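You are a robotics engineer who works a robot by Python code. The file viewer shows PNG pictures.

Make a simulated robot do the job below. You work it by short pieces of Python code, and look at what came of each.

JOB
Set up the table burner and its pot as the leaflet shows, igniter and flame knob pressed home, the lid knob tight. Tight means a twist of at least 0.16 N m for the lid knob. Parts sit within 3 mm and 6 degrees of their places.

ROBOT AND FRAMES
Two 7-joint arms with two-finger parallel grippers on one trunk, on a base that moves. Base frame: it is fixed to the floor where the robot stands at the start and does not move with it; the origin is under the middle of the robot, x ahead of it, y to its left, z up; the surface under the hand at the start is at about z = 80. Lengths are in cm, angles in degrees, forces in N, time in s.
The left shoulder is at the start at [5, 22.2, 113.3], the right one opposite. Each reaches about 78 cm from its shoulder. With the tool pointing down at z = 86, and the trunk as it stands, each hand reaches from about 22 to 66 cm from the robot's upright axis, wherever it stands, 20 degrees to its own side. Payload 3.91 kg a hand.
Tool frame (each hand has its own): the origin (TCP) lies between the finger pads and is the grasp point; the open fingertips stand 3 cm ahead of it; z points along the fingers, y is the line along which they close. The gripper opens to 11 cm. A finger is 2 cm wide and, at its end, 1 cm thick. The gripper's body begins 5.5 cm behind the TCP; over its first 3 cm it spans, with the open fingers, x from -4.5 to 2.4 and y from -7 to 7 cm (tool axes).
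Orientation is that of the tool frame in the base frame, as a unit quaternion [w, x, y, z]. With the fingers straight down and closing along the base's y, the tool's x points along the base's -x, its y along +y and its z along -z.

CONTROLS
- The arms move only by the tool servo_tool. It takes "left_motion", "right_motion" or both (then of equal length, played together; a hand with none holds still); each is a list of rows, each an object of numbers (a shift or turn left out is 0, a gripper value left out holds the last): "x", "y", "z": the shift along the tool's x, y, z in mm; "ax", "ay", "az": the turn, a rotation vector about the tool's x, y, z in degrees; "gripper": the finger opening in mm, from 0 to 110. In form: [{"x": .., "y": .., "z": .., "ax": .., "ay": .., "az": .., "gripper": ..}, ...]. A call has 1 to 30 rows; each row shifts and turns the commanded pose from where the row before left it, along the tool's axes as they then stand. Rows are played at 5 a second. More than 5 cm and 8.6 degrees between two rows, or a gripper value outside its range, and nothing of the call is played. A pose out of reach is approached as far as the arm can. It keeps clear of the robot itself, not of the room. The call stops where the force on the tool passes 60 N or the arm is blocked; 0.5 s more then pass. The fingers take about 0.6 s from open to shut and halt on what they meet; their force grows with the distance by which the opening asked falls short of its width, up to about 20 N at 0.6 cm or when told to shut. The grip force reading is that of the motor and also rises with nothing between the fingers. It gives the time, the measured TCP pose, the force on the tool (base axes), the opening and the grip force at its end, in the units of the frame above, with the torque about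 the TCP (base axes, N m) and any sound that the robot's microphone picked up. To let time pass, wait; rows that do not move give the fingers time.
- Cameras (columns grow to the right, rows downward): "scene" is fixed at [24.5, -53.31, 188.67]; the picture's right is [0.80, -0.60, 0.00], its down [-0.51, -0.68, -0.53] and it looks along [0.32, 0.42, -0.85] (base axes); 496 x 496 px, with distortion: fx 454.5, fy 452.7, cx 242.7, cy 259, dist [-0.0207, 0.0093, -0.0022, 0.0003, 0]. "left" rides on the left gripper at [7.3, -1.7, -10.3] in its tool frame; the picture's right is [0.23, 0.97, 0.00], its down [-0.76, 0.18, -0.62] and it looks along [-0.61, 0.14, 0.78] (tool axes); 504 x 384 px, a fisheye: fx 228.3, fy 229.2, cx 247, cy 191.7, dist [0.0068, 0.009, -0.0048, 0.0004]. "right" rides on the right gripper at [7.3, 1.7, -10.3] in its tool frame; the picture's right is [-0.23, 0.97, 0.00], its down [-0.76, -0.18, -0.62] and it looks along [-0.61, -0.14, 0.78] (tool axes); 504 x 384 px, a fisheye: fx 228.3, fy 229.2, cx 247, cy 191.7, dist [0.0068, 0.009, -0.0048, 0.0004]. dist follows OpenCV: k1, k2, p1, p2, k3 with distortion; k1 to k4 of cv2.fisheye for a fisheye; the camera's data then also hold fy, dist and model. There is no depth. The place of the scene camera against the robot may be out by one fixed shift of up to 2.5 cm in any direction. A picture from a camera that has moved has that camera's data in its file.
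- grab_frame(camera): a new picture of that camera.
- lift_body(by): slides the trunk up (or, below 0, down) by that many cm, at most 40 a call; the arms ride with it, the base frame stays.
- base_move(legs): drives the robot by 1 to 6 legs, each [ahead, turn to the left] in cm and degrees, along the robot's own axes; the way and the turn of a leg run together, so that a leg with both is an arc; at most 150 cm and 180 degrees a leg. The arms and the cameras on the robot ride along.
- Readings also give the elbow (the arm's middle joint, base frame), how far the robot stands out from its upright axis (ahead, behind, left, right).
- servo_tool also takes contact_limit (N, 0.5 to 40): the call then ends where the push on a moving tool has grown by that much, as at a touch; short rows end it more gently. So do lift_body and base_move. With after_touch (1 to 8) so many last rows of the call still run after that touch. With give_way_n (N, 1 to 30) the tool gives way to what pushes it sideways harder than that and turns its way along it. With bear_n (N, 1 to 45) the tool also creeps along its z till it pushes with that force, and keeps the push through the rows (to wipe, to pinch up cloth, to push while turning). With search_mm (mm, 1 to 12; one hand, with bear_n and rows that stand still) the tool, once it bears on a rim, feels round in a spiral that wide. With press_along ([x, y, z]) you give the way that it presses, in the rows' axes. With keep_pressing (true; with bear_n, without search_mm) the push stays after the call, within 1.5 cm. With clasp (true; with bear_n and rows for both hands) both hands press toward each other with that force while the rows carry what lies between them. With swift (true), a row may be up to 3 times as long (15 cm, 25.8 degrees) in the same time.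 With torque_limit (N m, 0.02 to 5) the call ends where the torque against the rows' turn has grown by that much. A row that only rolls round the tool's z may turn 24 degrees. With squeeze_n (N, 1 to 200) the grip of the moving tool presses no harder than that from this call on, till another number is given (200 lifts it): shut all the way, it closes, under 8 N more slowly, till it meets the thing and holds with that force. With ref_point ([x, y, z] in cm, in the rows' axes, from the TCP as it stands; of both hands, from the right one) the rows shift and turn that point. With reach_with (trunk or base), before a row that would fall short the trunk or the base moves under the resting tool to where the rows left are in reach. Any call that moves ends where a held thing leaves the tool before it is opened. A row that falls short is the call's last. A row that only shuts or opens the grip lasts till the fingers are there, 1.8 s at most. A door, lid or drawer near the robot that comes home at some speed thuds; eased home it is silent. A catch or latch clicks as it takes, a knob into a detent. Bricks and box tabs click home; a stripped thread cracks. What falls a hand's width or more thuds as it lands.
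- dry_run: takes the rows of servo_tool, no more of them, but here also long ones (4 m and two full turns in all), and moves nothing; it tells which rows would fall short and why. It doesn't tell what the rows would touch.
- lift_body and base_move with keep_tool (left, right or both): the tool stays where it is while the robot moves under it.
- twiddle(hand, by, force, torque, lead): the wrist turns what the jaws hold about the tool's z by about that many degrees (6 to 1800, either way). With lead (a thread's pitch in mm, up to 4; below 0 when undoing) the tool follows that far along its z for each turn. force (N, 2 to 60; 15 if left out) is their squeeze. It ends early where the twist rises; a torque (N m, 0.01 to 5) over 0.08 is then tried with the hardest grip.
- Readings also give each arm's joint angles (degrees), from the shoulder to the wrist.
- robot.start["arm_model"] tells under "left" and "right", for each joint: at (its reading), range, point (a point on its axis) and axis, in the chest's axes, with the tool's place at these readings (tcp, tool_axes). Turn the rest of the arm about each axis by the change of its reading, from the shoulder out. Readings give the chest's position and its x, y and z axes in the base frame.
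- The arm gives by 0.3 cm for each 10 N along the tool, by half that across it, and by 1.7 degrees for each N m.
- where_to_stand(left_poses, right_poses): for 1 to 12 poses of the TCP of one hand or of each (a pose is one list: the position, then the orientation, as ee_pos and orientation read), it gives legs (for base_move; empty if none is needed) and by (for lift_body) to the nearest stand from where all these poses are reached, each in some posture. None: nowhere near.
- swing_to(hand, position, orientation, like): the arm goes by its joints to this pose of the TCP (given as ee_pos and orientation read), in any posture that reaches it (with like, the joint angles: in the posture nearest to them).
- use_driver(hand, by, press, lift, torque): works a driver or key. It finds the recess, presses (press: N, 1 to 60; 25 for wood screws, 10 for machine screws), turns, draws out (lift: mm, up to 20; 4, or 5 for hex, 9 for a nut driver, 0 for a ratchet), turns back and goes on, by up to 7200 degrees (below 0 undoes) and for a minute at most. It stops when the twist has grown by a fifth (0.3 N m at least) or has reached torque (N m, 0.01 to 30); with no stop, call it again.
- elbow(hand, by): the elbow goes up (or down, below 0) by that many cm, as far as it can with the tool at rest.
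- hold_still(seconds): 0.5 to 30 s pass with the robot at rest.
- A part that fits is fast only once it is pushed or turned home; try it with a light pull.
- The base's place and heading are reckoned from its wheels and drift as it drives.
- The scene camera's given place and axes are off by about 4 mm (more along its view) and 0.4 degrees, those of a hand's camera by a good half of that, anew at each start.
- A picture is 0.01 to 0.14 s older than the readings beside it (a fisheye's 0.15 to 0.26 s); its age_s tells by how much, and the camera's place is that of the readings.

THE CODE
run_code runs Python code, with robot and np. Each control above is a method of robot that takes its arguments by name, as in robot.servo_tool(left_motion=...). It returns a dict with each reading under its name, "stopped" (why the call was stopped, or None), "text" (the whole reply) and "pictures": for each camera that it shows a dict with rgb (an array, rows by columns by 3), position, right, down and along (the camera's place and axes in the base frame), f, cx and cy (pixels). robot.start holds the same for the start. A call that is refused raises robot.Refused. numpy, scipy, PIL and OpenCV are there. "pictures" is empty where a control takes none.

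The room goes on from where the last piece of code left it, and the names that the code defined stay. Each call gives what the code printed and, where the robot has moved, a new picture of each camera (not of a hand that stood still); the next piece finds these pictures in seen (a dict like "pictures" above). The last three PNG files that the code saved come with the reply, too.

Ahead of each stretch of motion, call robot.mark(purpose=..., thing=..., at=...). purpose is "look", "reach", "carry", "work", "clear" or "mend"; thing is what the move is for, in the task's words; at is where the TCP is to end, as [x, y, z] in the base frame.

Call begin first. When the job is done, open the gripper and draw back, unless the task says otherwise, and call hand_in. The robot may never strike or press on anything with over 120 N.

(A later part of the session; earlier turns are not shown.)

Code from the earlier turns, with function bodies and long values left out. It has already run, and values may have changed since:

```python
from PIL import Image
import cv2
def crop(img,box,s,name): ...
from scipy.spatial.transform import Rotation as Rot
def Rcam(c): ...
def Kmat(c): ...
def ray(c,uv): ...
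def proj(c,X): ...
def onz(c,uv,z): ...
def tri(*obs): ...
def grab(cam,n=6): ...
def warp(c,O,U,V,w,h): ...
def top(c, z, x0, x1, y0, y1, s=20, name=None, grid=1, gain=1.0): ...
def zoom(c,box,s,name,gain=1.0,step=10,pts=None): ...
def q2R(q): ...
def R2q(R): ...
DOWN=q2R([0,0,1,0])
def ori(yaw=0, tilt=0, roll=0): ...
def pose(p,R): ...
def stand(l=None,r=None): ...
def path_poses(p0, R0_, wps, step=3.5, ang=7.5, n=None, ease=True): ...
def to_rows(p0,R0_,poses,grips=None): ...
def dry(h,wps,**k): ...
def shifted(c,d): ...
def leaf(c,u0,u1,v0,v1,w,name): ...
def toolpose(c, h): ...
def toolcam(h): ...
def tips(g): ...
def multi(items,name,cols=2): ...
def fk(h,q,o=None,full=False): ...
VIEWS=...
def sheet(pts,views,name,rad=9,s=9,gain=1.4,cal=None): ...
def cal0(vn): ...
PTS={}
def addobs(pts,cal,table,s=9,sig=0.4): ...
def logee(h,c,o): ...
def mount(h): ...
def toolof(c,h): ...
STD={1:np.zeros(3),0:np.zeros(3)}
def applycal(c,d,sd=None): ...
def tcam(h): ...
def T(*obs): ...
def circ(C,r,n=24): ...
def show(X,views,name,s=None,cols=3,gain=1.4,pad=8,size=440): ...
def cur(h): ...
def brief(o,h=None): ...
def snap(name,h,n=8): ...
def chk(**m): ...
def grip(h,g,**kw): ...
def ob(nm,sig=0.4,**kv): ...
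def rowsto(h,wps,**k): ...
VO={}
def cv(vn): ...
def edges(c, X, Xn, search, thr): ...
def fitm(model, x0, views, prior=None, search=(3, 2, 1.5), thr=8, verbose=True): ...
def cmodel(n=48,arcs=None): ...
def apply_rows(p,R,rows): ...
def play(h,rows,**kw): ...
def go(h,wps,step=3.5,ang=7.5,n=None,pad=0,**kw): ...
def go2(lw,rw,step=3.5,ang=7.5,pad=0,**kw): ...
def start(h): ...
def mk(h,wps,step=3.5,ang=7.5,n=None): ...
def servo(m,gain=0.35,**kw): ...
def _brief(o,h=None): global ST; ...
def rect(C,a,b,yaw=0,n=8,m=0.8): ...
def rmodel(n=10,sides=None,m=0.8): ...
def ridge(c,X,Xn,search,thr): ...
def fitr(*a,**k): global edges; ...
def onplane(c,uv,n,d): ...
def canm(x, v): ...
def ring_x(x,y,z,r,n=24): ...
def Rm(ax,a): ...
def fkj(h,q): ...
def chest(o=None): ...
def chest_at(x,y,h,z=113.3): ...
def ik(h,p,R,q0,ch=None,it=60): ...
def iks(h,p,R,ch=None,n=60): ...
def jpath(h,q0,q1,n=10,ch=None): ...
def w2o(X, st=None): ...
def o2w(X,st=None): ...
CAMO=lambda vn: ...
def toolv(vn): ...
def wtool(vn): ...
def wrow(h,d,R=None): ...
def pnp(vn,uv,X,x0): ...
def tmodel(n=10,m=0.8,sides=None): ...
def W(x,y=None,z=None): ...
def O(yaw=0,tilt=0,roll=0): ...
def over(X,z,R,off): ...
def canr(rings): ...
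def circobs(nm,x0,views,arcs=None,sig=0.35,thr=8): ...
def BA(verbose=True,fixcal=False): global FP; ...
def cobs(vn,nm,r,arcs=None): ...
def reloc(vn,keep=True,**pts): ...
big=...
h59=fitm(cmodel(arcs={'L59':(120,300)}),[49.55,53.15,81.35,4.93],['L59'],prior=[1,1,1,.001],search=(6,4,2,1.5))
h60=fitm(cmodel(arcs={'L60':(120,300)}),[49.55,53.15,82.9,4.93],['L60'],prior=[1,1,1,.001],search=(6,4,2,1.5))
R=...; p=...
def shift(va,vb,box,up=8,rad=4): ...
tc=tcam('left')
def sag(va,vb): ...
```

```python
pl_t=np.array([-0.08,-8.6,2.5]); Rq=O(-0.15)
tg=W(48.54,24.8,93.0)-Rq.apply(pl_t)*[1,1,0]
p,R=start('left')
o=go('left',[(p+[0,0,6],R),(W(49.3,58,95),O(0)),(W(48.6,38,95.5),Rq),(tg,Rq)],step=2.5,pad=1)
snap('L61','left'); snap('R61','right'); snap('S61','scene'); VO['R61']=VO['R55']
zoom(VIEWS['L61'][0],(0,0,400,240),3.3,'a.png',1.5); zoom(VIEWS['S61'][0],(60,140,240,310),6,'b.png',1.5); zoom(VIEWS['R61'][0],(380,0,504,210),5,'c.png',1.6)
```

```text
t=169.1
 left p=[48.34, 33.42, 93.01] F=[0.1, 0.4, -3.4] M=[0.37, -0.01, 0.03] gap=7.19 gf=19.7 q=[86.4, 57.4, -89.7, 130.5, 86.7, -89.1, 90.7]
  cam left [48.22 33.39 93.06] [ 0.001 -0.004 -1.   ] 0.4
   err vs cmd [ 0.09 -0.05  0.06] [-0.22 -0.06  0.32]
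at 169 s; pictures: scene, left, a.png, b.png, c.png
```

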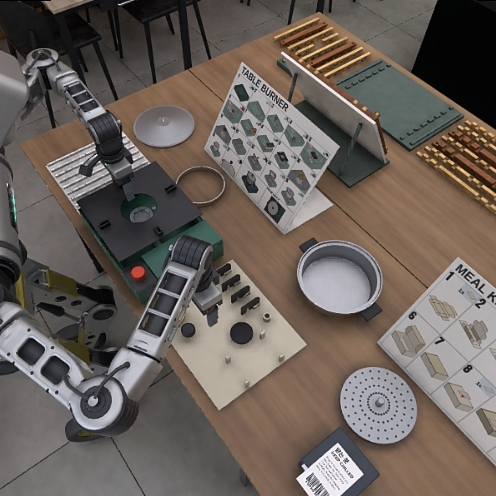

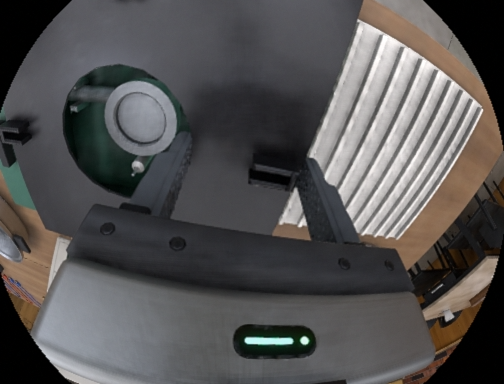

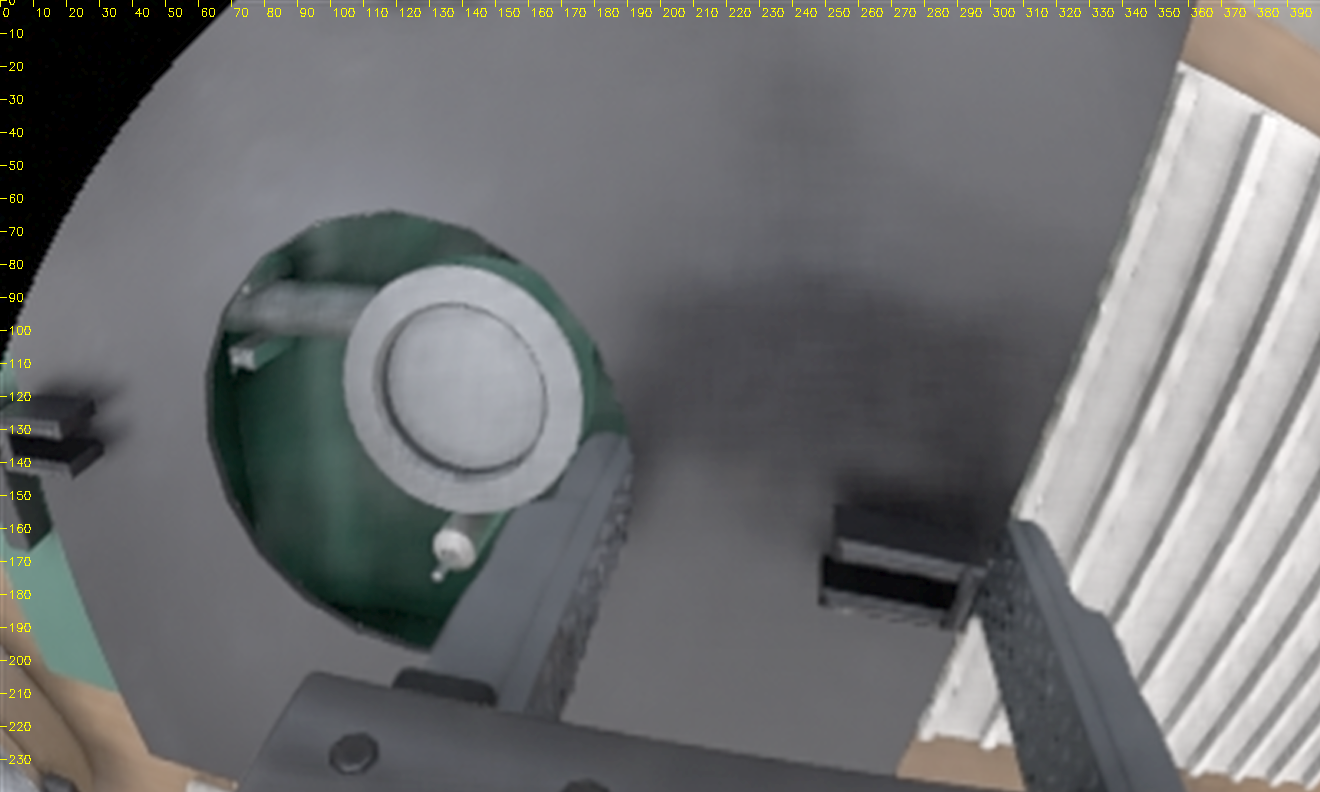

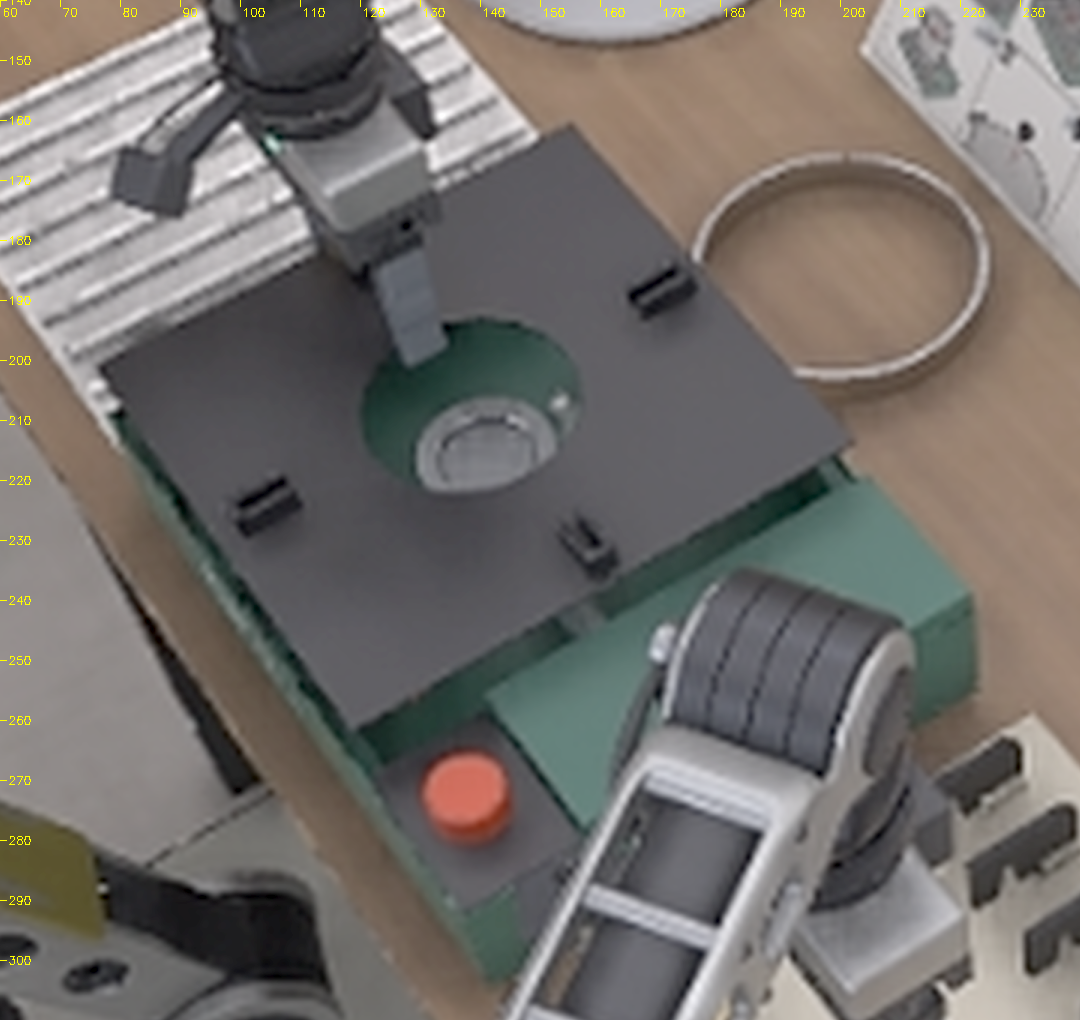

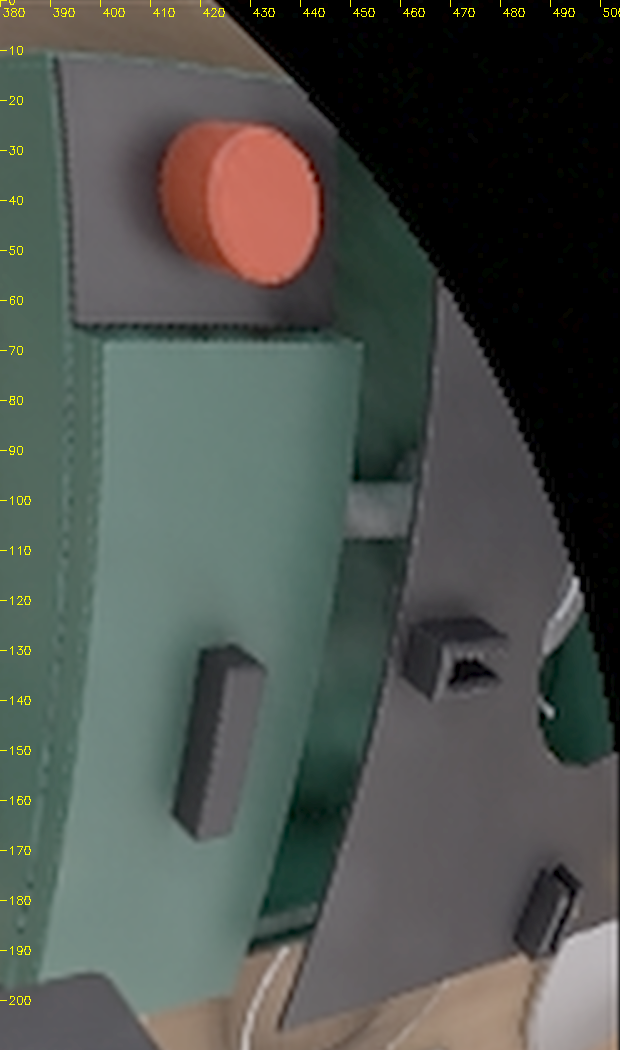

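```python
b61=fitm(cmodel(arcs={'L61':(110,380)}),[*PTS['bh'],3.2],['L61'],prior=[1,1,1,.001],search=(5,3,2,1.5))
b61b=fitm(cmodel(arcs={'L61':(110,380)}),[*PTS['bh'],3.2],['L61'],prior=[1,1,.001,.001],search=(5,3,2,1.5))
p,R=wtool('L61'); pc_=p+R.apply(pl_t); print('plate',pc_,'bh',PTS['bh'])
h61=fitm(cmodel(arcs={'L61':(120,300)}),[*pc_,4.93],['L61'],prior=[1,1,1,.001],search=(4,2,1.5))
t61=fitm(rmodel(n=14,m=0.9,sides={'S61':[0,2,3],'R61':[0,3],'L61':[1]}),[*pc_,12.66,12.23,0.3],['S61','R61','L61'],prior=[1,1,1,.1,.1,3],search=(3,2,1.5))
t61s=fitm(rmodel(n=20,m=0.9,sides={'S61':[0,1,2,3]}),t61,['S61'],prior=[1,1,.01,.1,.1,3],search=(2,1.5))
bs=fitm(cmodel(),[*PTS['bh'],3.2],['S57'],prior=[1,1,.001,.01],search=(2,1.5))
show(rect(t61[:3],*t61[3:],n=16)[0],['S61','R61'],'a.png',gain=1.6,size=680)
```

```text
[48.7  24.64 87.16  3.2 ] {'L61': (48, 0.11)}
[48.77 24.52 86.93  3.2 ] {'L61': (48, 0.37)}
plate [48.67546162 24.73490072 90.5974441 ] bh [48.6321024  24.77155218 86.93344864]
[48.63 24.82 90.78  4.93] {'L61': (48, 0.15)}
[48.54 24.81 90.63 12.67 12.2   0.16] {'S61': (42, 0.12), 'R61': (23, 0.11), 'L61': (9, 0.19)}
[48.54 24.79 90.63 12.68 12.17  0.16] {'S61': (80, 0.11)}
[48.65 24.84 86.93  3.2 ] {'S57': (48, 0.1)}
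at 169 s; pictures: a.png
```

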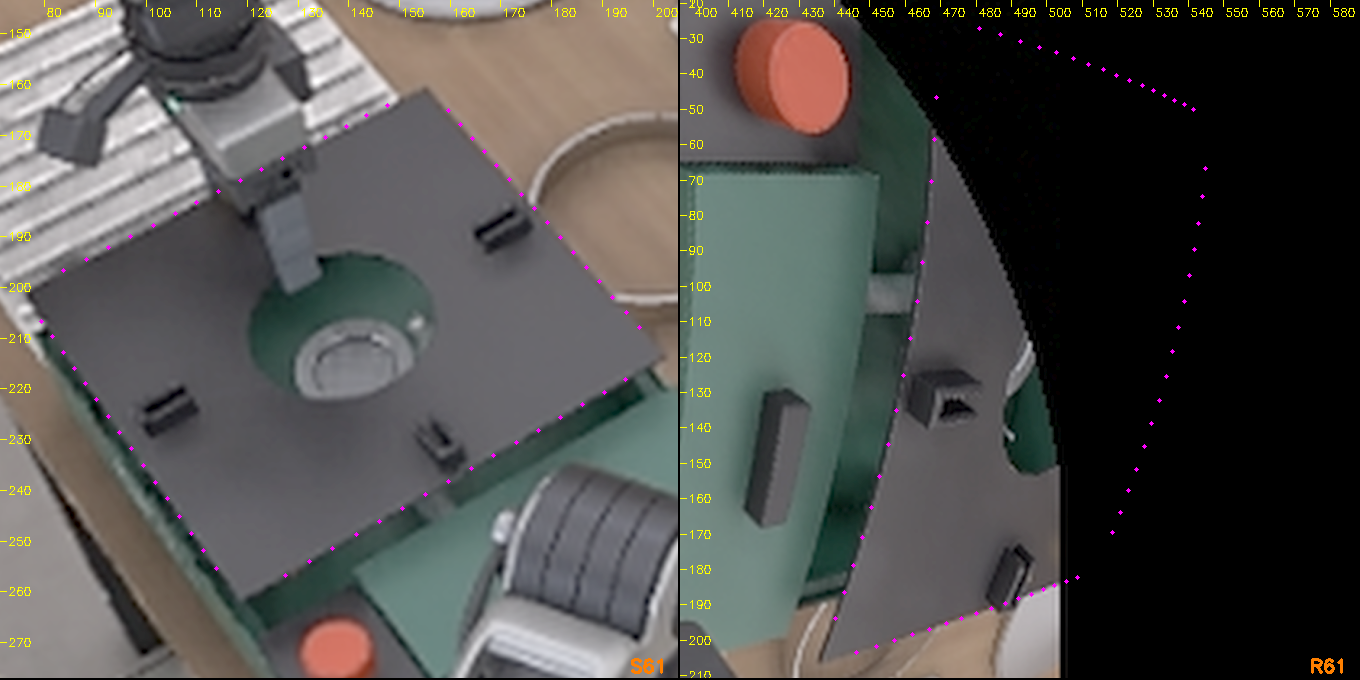

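```python
import inspect
print(start('left'))
```

```text
(array([48.16250941, 33.4250254 , 93.02213765]), Rotation.from_matrix(array([[-0.99999397, -0.00345523,  0.00035752],
                            [-0.00345572,  0.99999309, -0.00137008],
                            [-0.00035278, -0.00137131, -0.999999  ]])))
at 169 s; pictures: none, as the robot has not moved
```

```python
for v,h in (('L62','left'),('R62','right'),('S62','scene')): snap(v,h)
Image.fromarray(cv2.resize(VIEWS['L62'][0]['rgb'],None,fx=2,fy=2,interpolation=cv2.INTER_CUBIC)).save('a.png')
Image.fromarray(cv2.resize(VIEWS['R62'][0]['rgb'],None,fx=2,fy=2,interpolation=cv2.INTER_CUBIC)).save('b.png')
Image.fromarray(cv2.resize(VIEWS['S62'][0]['rgb'],None,fx=2,fy=2,interpolation=cv2.INTER_CUBIC)).save('c.png')
print(wtool('L62')[0], o2w(start('left')[0]), STD)
```

```text
[48.56810139 33.34435977 93.06363318] [48.51251508 33.38094061 93.02213765] {1: array([0., 0., 0.]), 0: array([-0.06768119,  0.54111237, -0.0273517 ]), 2: array([0.41955401, 0.08652322, 0.01806128]), 3: array([ 0.31093137, -0.04333003, -0.23754619])}
at 169 s; pictures: a.png, b.png, c.png
```

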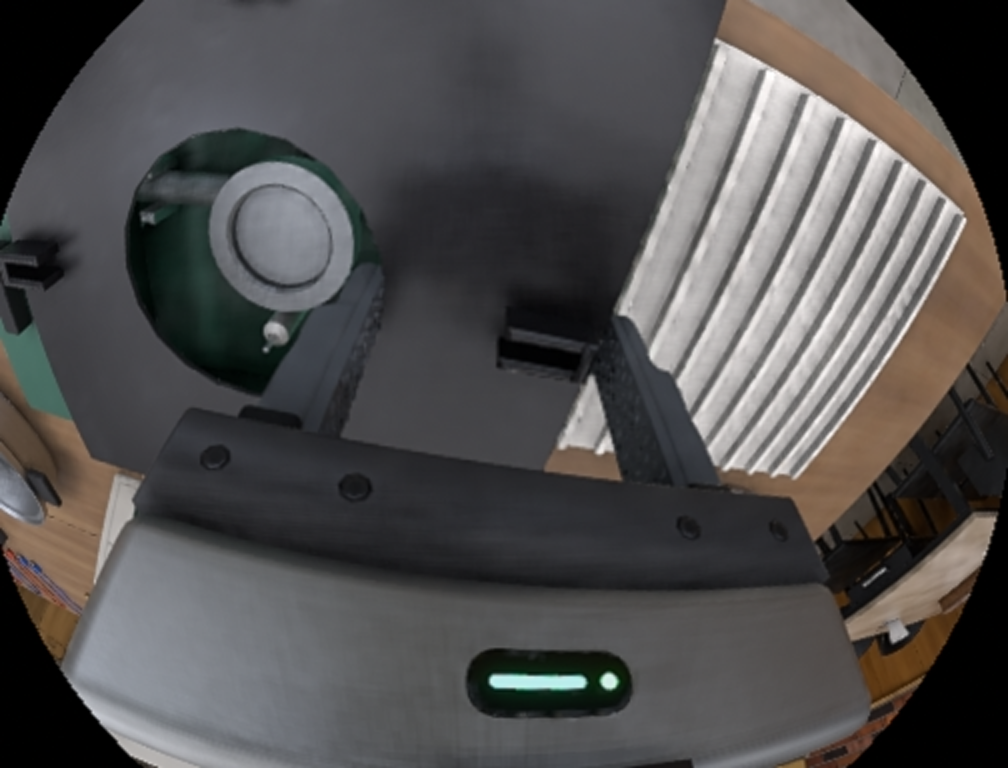

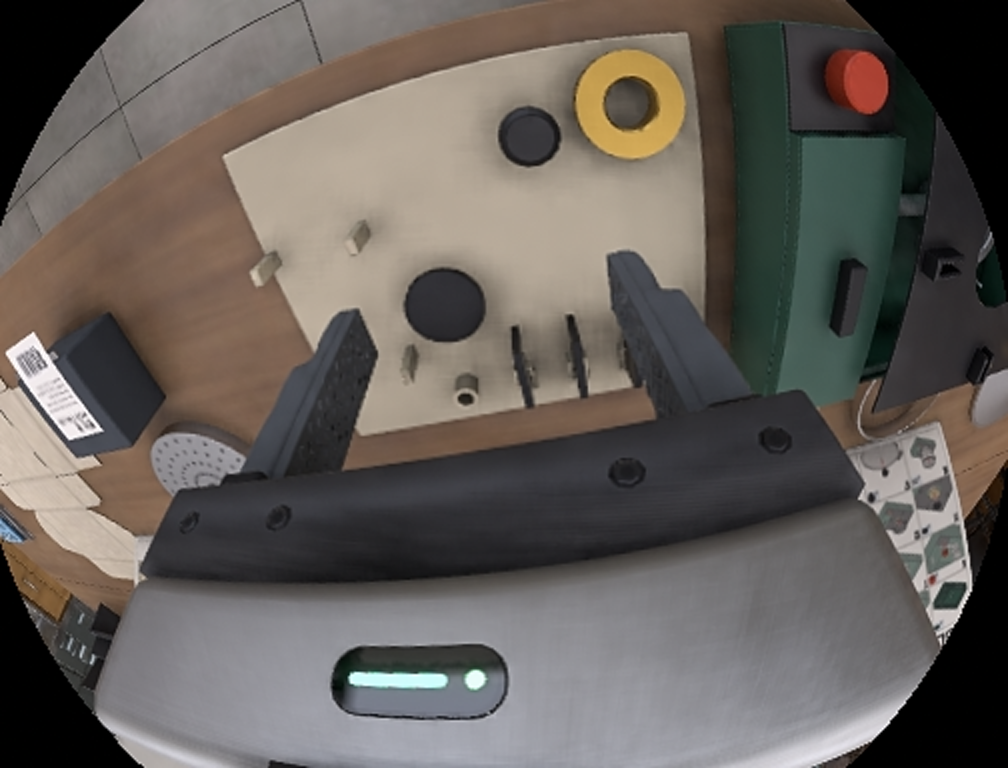

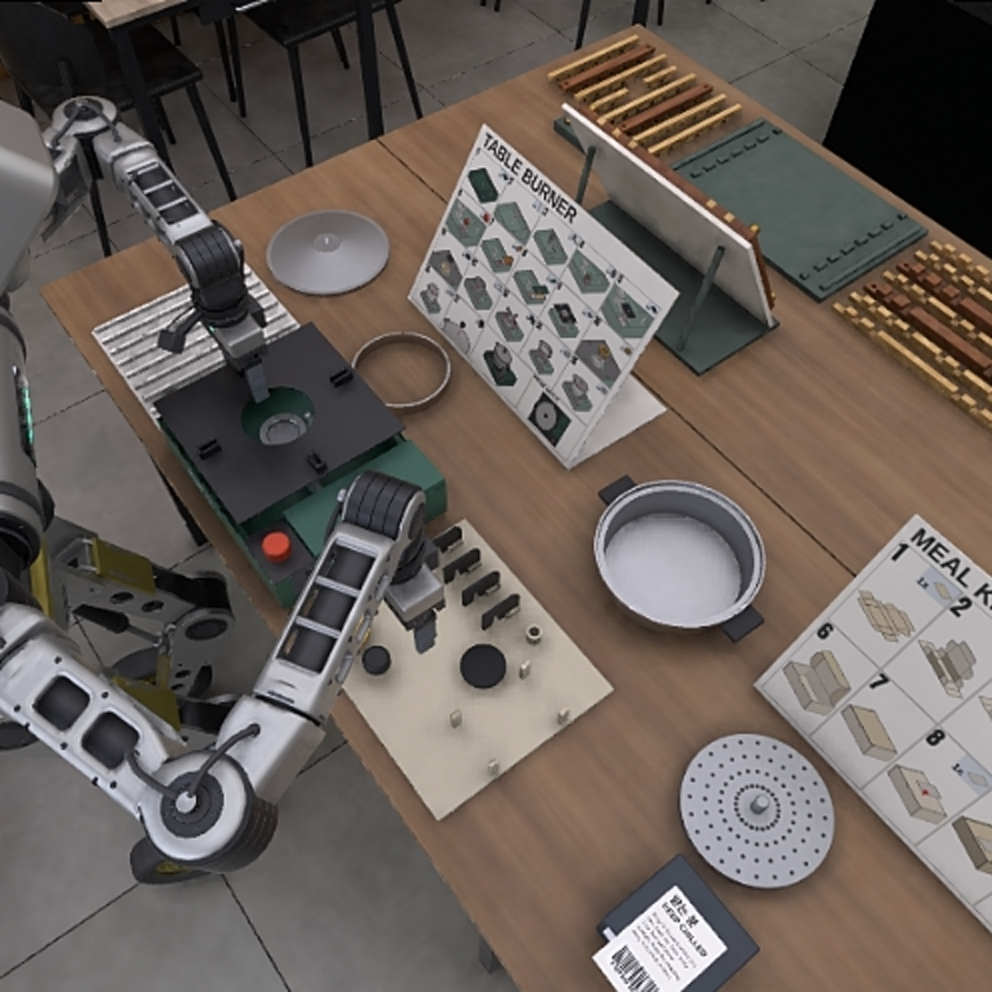

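```python
p,R=start('left')
R1=Rot.from_euler('x',1.3,degrees=True)*R
robot.mark(purpose='carry',thing='top plate',at=[float(p[0]),float(p[1]-0.1),90.1])
o=go('left',[(p+[0,-0.1,-1.8],R1),(p+[0,-0.1,-3.3],R1)],step=0.35,contact_limit=4)
for v,h in (('L63','left'),('R63','right'),('S63','scene')): snap(v,h)
print(wtool('L63')[0])
c=cv('S63'); zoom(c,(60,140,240,320),5.5,'a.png',gain=1.6)
zoom(cv('R63'),(350,0,504,230),4.5,'b.png',gain=1.6)
```

```text
t=171.9
 left p=[48.08, 33.32, 90.08] F=[-0.5, -0.3, -2.1] M=[0.39, 0.02, -0.01] gap=7.19 gf=20.5 q=[82.8, 56.0, -92.2, 129.4, 81.6, -87.5, 91.4]
 | stopped in row 11 (left hand): the force on the tool changed by as much as was asked; the commanded pose now lies on the row's line, as far along as the tool got
  cam left [48.21 33.39 90.08] [-0.     0.022 -1.   ] 0.3
[48.55851259 33.35067969 90.08029753]
at 172 s; pictures: scene, left, a.png, b.png
```

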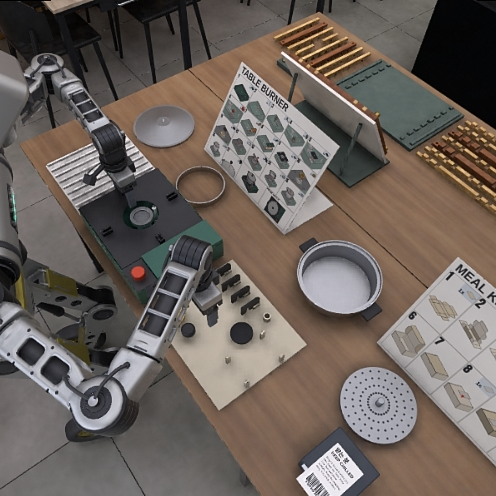

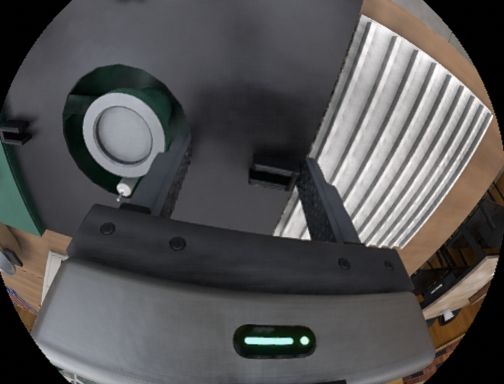

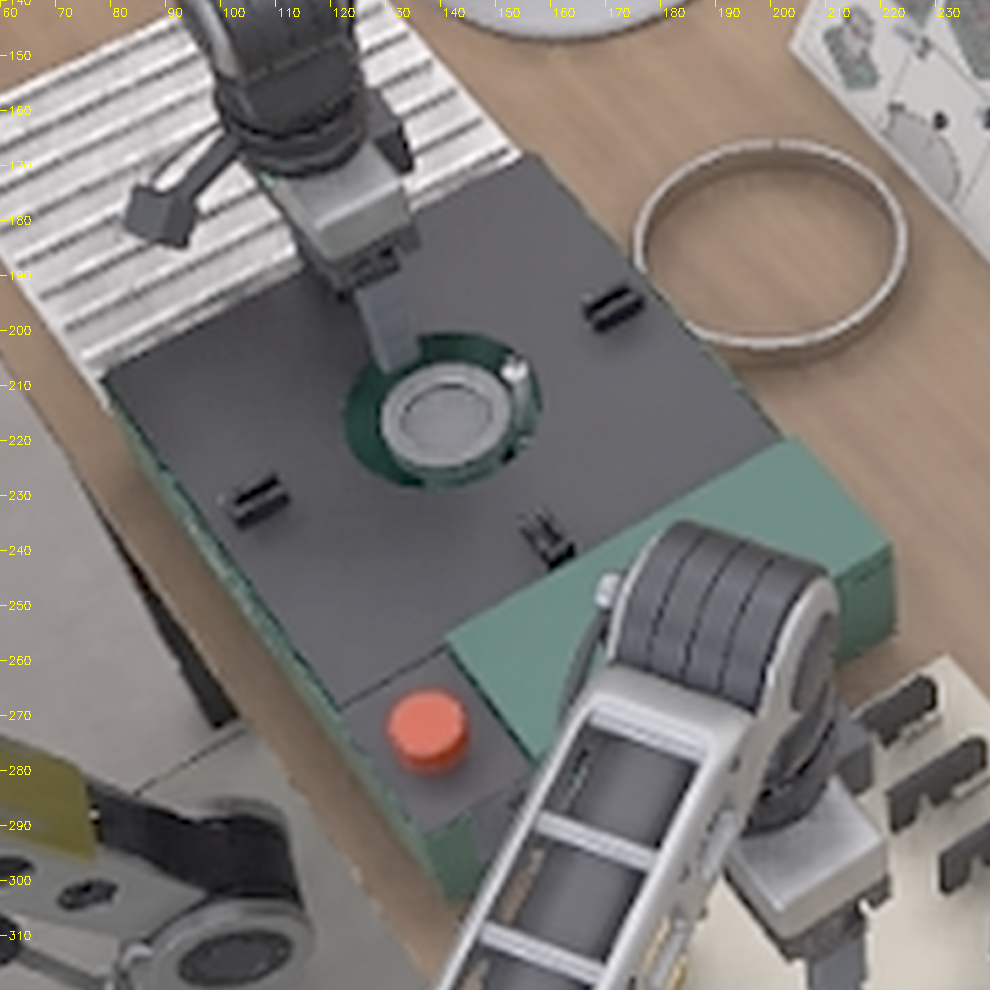

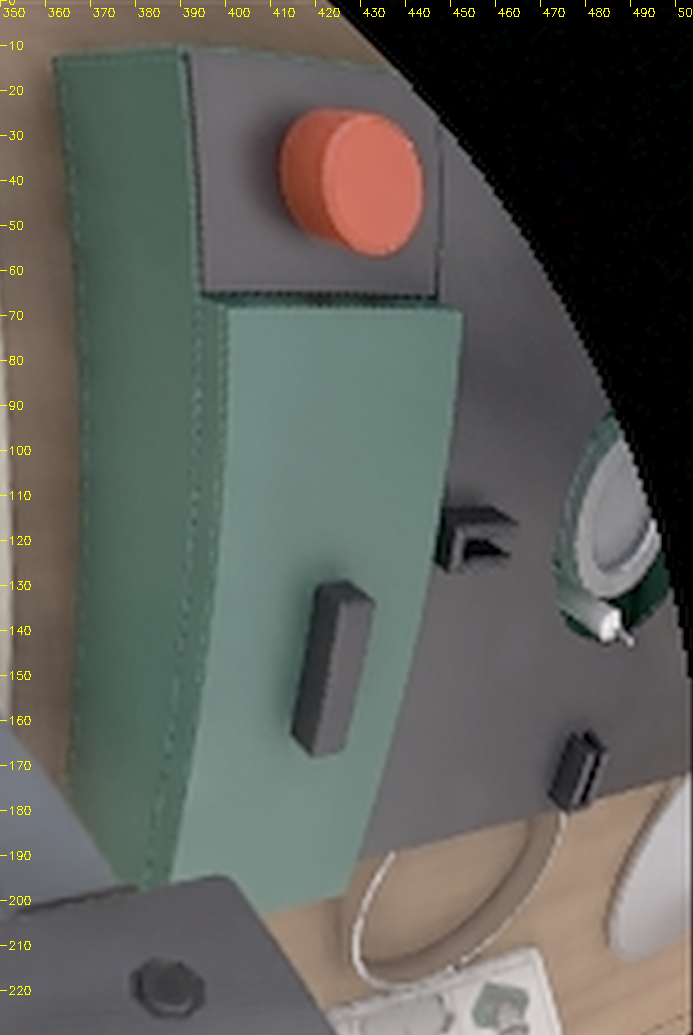

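```python
p,R=start('left')
robot.mark(purpose='clear',thing='top plate',at=[float(p[0]),float(p[1]),97.0])
rows=[dict(z=-0.5,gripper=79),dict(z=0.0),dict(z=0.0),dict(z=-10),dict(z=-25),dict(z=-30)]
o=play('left',rows)
for v,h in (('L64','left'),('R64','right'),('S64','scene')): snap(v,h)
c=cv('S64'); zoom(c,(60,140,240,320),5.5,'a.png',gain=1.6)
zoom(cv('L64'),(0,0,400,260),2.5,'b.png',gain=1.6,step=20)
```

```text
t=173.8
 left p=[48.0, 33.07, 96.64] F=[0.3, -0.4, 0.2] M=[0.0, -0.03, 0.03] gap=7.88 gf=0.0 q=[89.8, 55.4, -85.4, 130.0, 92.8, -94.7, 92.3]
  cam left [48.08 33.08 96.55] [-0.001  0.021 -1.   ] 0.4
   err vs cmd [-0.13 -0.17 -0.08] [-0.07  0.02  0.11]
at 174 s; pictures: scene, left, a.png, b.png
```

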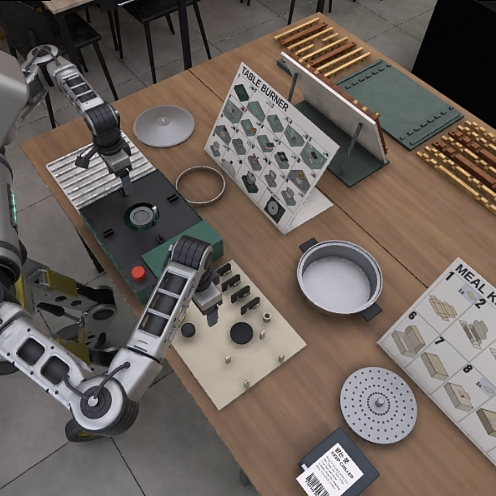

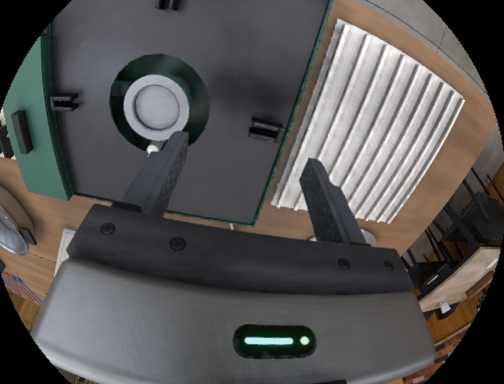

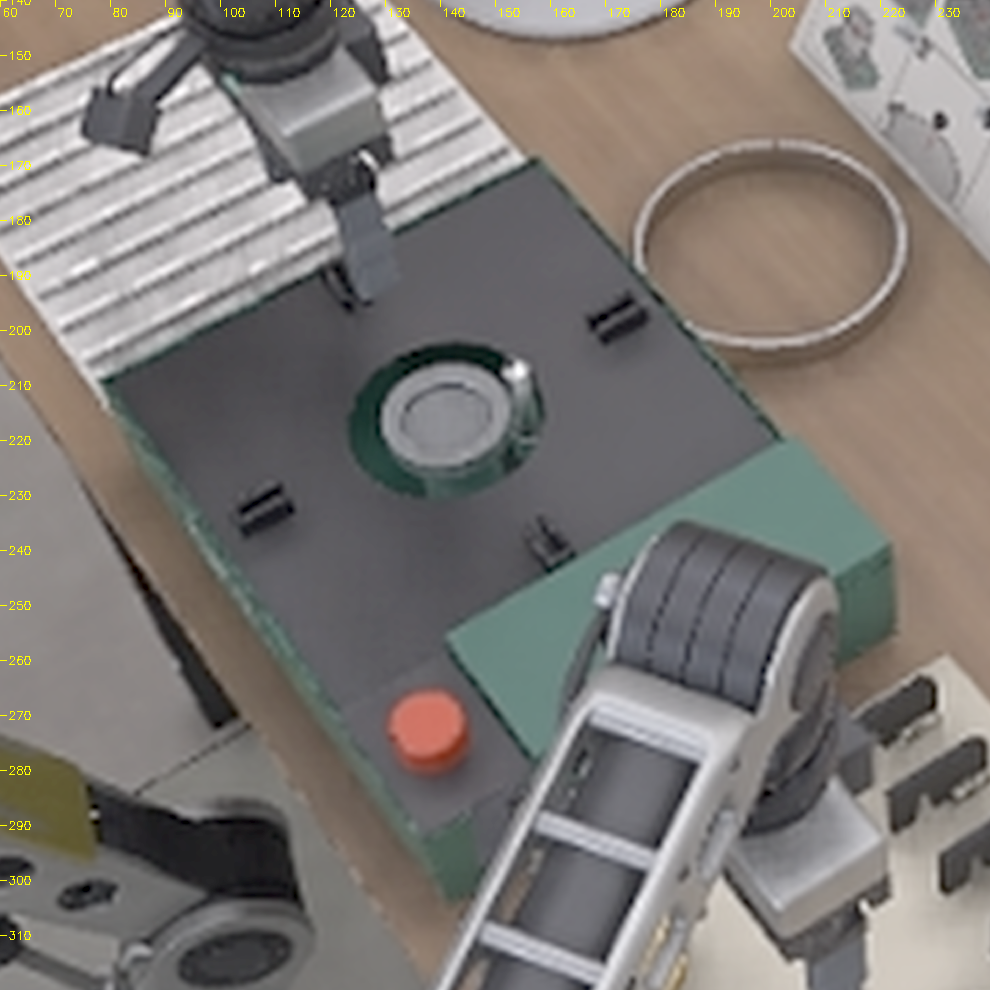

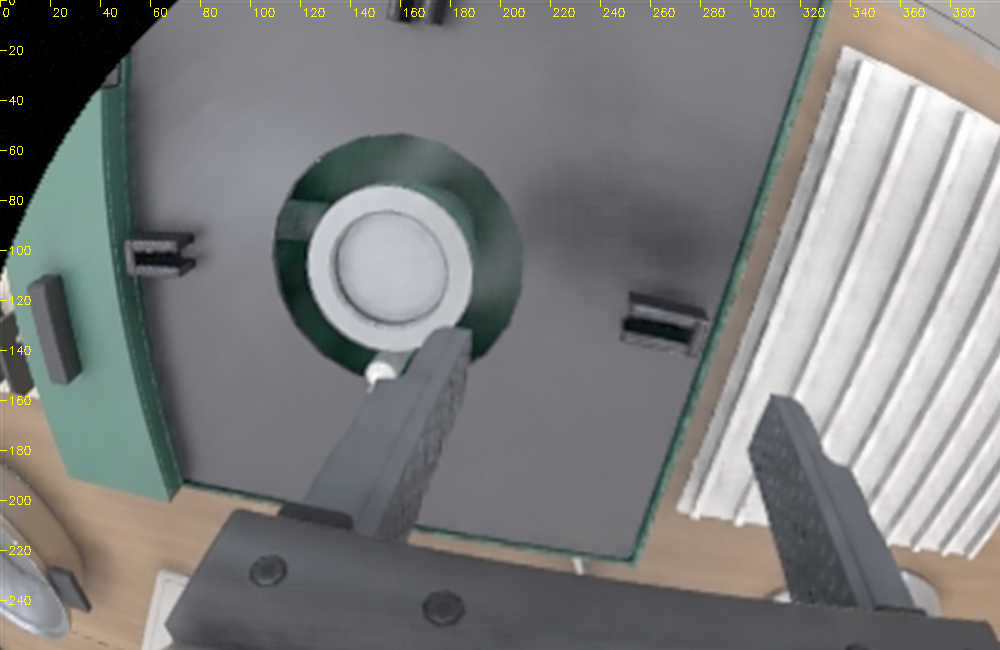

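```python
x=fitm(cmodel(),[48.55,24.8,87.0,4.95],['L64','S64'],prior=[1,1,1,0.05])
b=fitm(cmodel(),[48.6,24.77,86.93,3.2],['L64','S64'],prior=[1,1,1,0.05])
print(list(VIEWS.keys()))
zoom(cv('R64'),(350,0,504,230),4.5,'b.png',gain=1.6)
zoom(cv('R64'),(180,10,360,220),4.8,'a.png',gain=1.6)
```

```text
[48.66 24.75 86.71  4.95] {'L64': (44, 0.16), 'S64': (46, 0.15)}
[48.71 24.74 87.14  3.23] {'L64': (46, 0.13), 'S64': (48, 0.21)}
['S', 'S1', 'R0', 'L0', 'R1', 'L1', 'R2', 'L2', 'R3', 'L3', 'R4', 'L4', 'R5', 'R6', 'R7', 'L7', 'R8', 'R9', 'R10', 'R11', 'R12', 'R13', 'R14', 'L14', 'R15', 'L15', 'R16', 'L16', 'S16', 'R17', 'R18', 'R19', 'R20', 'R21', 'S21', 'L22', 'R22', 'S22', 'L23', 'L24', 'S24', 'L25', 'L26', 'L27', 'L28', 'L29', 'S29', 'L30', 'L31', 'L32', 'L33', 'S33', 'L34', 'S34', 'L35', 'L36', 'S36', 'L37', 'R37', 'S37', 'R38', 'R39', 'R40', 'R41', 'R42', 'R43', 'R44', 'R45', 'R46', 'S46', 'L46', 'R47', 'R48', 'R49', 'L49', 'S49', 'R50', 'R51', 'L51', 'S51', 'R52', 'S52', 'L53', 'R53', 'S53', 'L54', 'L55', 'R55', 'S55', 'L56', 'R56', 'S56', 'L57', 'R57', 'S57', 'L58', 'L59', 'L60', 'S60', 'L61', 'R61', 'S61', 'L62', 'R62', 'S62', 'L63', 'R63', 'S63', 'L64', 'R64', 'S64']
at 174 s; pictures: b.png, a.png
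```

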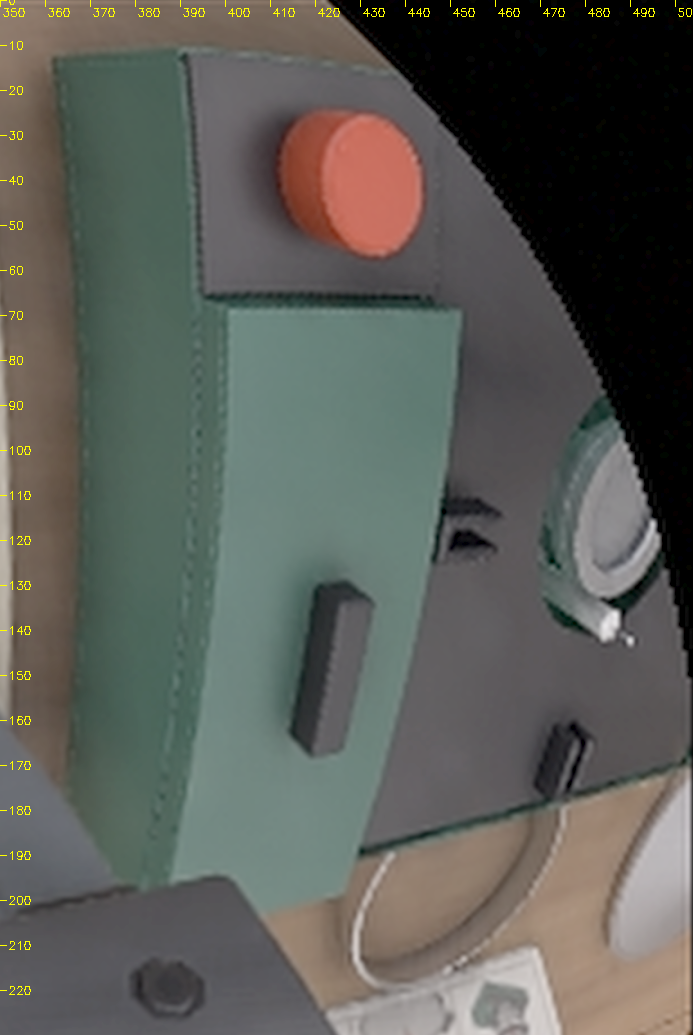

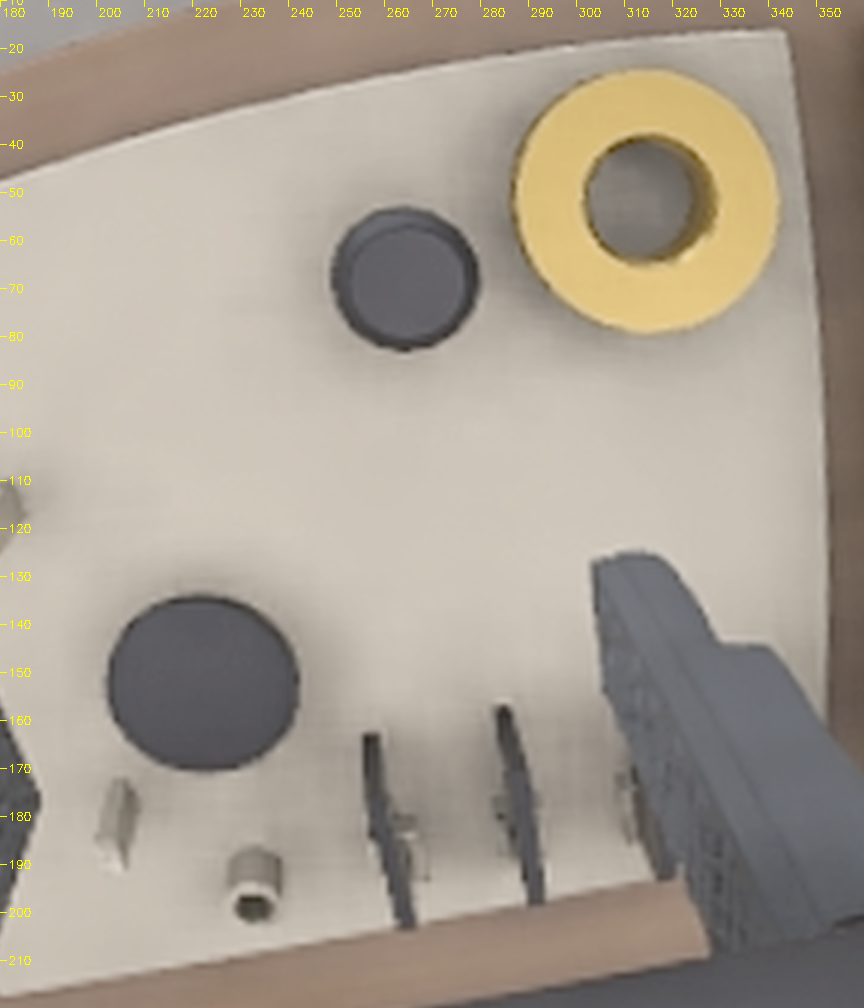

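```python
for k,(c,h,st) in VIEWS.items():
    if h!='scene':
        w=cv(k); 
        d=np.array([88,20,93])-w['position']; 
        ca=np.dot(d/np.linalg.norm(d),w['along'])
        if ca>0.5: print(k,st,w['position'].round(1),np.round(w['along'],2),round(ca,2),round(np.linalg.norm(d),1))
import os; print([f for f in os.listdir('.') if f.endswith('png')])
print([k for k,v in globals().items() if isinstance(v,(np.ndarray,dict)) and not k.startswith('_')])
```

```text
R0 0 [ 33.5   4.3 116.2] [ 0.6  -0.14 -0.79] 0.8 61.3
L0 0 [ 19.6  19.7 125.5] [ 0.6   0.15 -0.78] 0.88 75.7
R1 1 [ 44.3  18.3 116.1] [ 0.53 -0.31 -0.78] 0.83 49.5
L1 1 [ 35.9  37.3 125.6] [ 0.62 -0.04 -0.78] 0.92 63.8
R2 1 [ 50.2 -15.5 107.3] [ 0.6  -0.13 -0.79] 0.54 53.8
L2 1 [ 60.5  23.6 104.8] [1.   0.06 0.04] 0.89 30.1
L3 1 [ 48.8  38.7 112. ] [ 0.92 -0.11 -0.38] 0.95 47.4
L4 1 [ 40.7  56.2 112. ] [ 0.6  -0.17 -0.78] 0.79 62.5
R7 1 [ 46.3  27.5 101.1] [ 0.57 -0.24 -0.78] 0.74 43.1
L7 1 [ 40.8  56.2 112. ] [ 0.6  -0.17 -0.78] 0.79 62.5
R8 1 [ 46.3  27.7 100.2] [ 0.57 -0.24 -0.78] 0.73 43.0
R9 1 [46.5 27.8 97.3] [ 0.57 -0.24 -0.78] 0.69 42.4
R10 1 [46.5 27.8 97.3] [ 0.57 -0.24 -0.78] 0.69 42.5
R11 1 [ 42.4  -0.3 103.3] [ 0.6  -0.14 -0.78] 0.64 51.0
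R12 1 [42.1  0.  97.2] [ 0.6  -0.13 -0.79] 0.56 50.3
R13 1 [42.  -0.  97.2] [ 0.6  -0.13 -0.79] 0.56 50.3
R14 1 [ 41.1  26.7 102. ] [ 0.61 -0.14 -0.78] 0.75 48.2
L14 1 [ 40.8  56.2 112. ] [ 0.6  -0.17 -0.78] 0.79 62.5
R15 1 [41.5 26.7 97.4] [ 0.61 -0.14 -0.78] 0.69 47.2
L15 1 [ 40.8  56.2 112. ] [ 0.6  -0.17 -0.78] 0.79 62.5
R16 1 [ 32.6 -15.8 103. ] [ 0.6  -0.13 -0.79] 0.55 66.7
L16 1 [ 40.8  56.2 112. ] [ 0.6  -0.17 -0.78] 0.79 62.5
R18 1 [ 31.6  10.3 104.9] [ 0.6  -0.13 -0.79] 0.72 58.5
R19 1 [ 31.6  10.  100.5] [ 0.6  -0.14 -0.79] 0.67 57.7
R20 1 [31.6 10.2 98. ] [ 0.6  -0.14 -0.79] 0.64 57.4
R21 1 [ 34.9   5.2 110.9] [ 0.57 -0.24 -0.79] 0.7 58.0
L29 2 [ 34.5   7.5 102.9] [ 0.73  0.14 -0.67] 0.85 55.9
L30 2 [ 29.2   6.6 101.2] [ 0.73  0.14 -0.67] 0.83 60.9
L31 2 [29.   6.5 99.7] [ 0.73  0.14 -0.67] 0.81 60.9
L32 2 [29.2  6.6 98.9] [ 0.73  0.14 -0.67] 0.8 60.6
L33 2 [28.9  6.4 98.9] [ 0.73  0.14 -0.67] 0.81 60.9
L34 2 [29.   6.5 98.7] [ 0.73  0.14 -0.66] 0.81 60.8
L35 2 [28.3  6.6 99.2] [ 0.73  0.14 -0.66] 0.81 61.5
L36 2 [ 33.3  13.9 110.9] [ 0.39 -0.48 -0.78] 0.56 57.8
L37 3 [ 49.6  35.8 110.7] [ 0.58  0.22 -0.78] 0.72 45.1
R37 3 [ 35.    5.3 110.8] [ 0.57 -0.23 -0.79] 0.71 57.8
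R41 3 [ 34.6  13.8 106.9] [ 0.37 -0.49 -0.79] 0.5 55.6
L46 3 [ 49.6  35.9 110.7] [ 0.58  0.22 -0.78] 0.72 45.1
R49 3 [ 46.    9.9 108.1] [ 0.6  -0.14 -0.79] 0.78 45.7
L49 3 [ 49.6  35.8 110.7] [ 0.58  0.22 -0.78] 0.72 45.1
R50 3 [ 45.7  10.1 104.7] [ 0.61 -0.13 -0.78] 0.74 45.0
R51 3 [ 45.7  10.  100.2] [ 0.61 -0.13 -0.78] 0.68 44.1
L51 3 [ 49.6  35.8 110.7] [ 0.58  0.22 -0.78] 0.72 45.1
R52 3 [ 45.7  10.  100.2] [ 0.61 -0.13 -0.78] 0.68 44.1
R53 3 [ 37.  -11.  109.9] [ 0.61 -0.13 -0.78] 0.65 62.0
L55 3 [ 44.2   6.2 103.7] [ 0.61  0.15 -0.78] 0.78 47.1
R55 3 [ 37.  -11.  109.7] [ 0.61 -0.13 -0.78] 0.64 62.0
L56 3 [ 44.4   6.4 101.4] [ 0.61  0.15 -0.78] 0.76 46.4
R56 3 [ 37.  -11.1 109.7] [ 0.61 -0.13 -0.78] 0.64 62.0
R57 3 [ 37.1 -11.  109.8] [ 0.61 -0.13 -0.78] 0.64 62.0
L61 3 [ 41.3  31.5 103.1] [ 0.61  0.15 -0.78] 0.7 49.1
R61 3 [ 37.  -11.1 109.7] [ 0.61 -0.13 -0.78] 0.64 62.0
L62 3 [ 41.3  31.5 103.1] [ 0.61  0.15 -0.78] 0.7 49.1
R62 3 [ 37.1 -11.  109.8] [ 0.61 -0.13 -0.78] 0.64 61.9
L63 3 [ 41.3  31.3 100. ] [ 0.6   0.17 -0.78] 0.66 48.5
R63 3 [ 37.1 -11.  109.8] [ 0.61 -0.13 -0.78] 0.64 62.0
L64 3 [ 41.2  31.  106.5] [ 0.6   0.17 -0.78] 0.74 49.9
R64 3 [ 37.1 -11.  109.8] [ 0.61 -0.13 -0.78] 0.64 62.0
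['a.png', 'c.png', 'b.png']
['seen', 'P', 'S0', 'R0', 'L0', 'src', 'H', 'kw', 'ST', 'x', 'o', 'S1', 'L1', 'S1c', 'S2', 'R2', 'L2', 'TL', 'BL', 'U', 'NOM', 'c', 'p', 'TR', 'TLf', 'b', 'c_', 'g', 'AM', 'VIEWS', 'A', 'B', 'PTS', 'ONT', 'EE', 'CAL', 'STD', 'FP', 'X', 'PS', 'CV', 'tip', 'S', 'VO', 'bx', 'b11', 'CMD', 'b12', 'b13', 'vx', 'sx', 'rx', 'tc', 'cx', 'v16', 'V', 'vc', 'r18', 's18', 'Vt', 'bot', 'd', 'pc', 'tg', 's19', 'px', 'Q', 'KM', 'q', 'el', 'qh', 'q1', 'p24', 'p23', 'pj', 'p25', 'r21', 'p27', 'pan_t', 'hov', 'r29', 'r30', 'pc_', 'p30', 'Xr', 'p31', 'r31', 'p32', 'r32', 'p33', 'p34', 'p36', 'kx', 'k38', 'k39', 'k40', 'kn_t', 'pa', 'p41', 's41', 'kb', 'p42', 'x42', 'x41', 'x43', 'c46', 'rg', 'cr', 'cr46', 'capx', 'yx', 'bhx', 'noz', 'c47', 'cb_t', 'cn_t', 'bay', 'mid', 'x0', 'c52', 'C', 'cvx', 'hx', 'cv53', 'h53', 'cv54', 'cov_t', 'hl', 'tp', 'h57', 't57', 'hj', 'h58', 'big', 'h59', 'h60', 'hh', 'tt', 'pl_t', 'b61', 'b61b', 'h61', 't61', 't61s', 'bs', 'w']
at 174 s; pictures: none, as the robot has not moved
```

```python
c=cv('L2')
Image.fromarray(cv2.resize(c['rgb'],None,fx=2,fy=2,interpolation=cv2.INTER_CUBIC)).save('a.png')
```

```text
at 174 s; pictures: a.png
```

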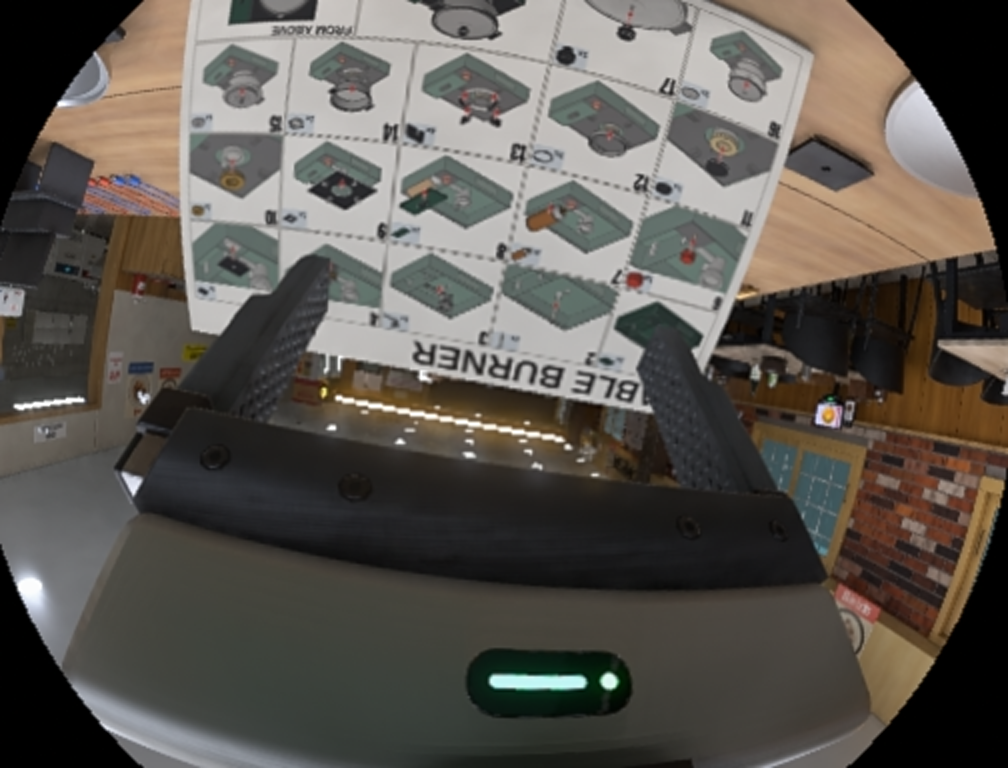

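```python
im=c['rgb']
def crop(im,box,s):
    x0,y0,x1,y1=box
    return cv2.resize(np.ascontiguousarray(im[y0:y1,x0:x1][::-1,::-1]),None,fx=s,fy=s,interpolation=cv2.INTER_LANCZOS4)
Image.fromarray(crop(im,(255,0,405,105),7)).save('a.png')
Image.fromarray(crop(im,(88,0,275,115),6)).save('b.png')
Image.fromarray(crop(cv('L3')['rgb'],(120,0,380,200),4)).save('c.png')
```

```text
at 174 s; pictures: a.png, b.png, c.png
```

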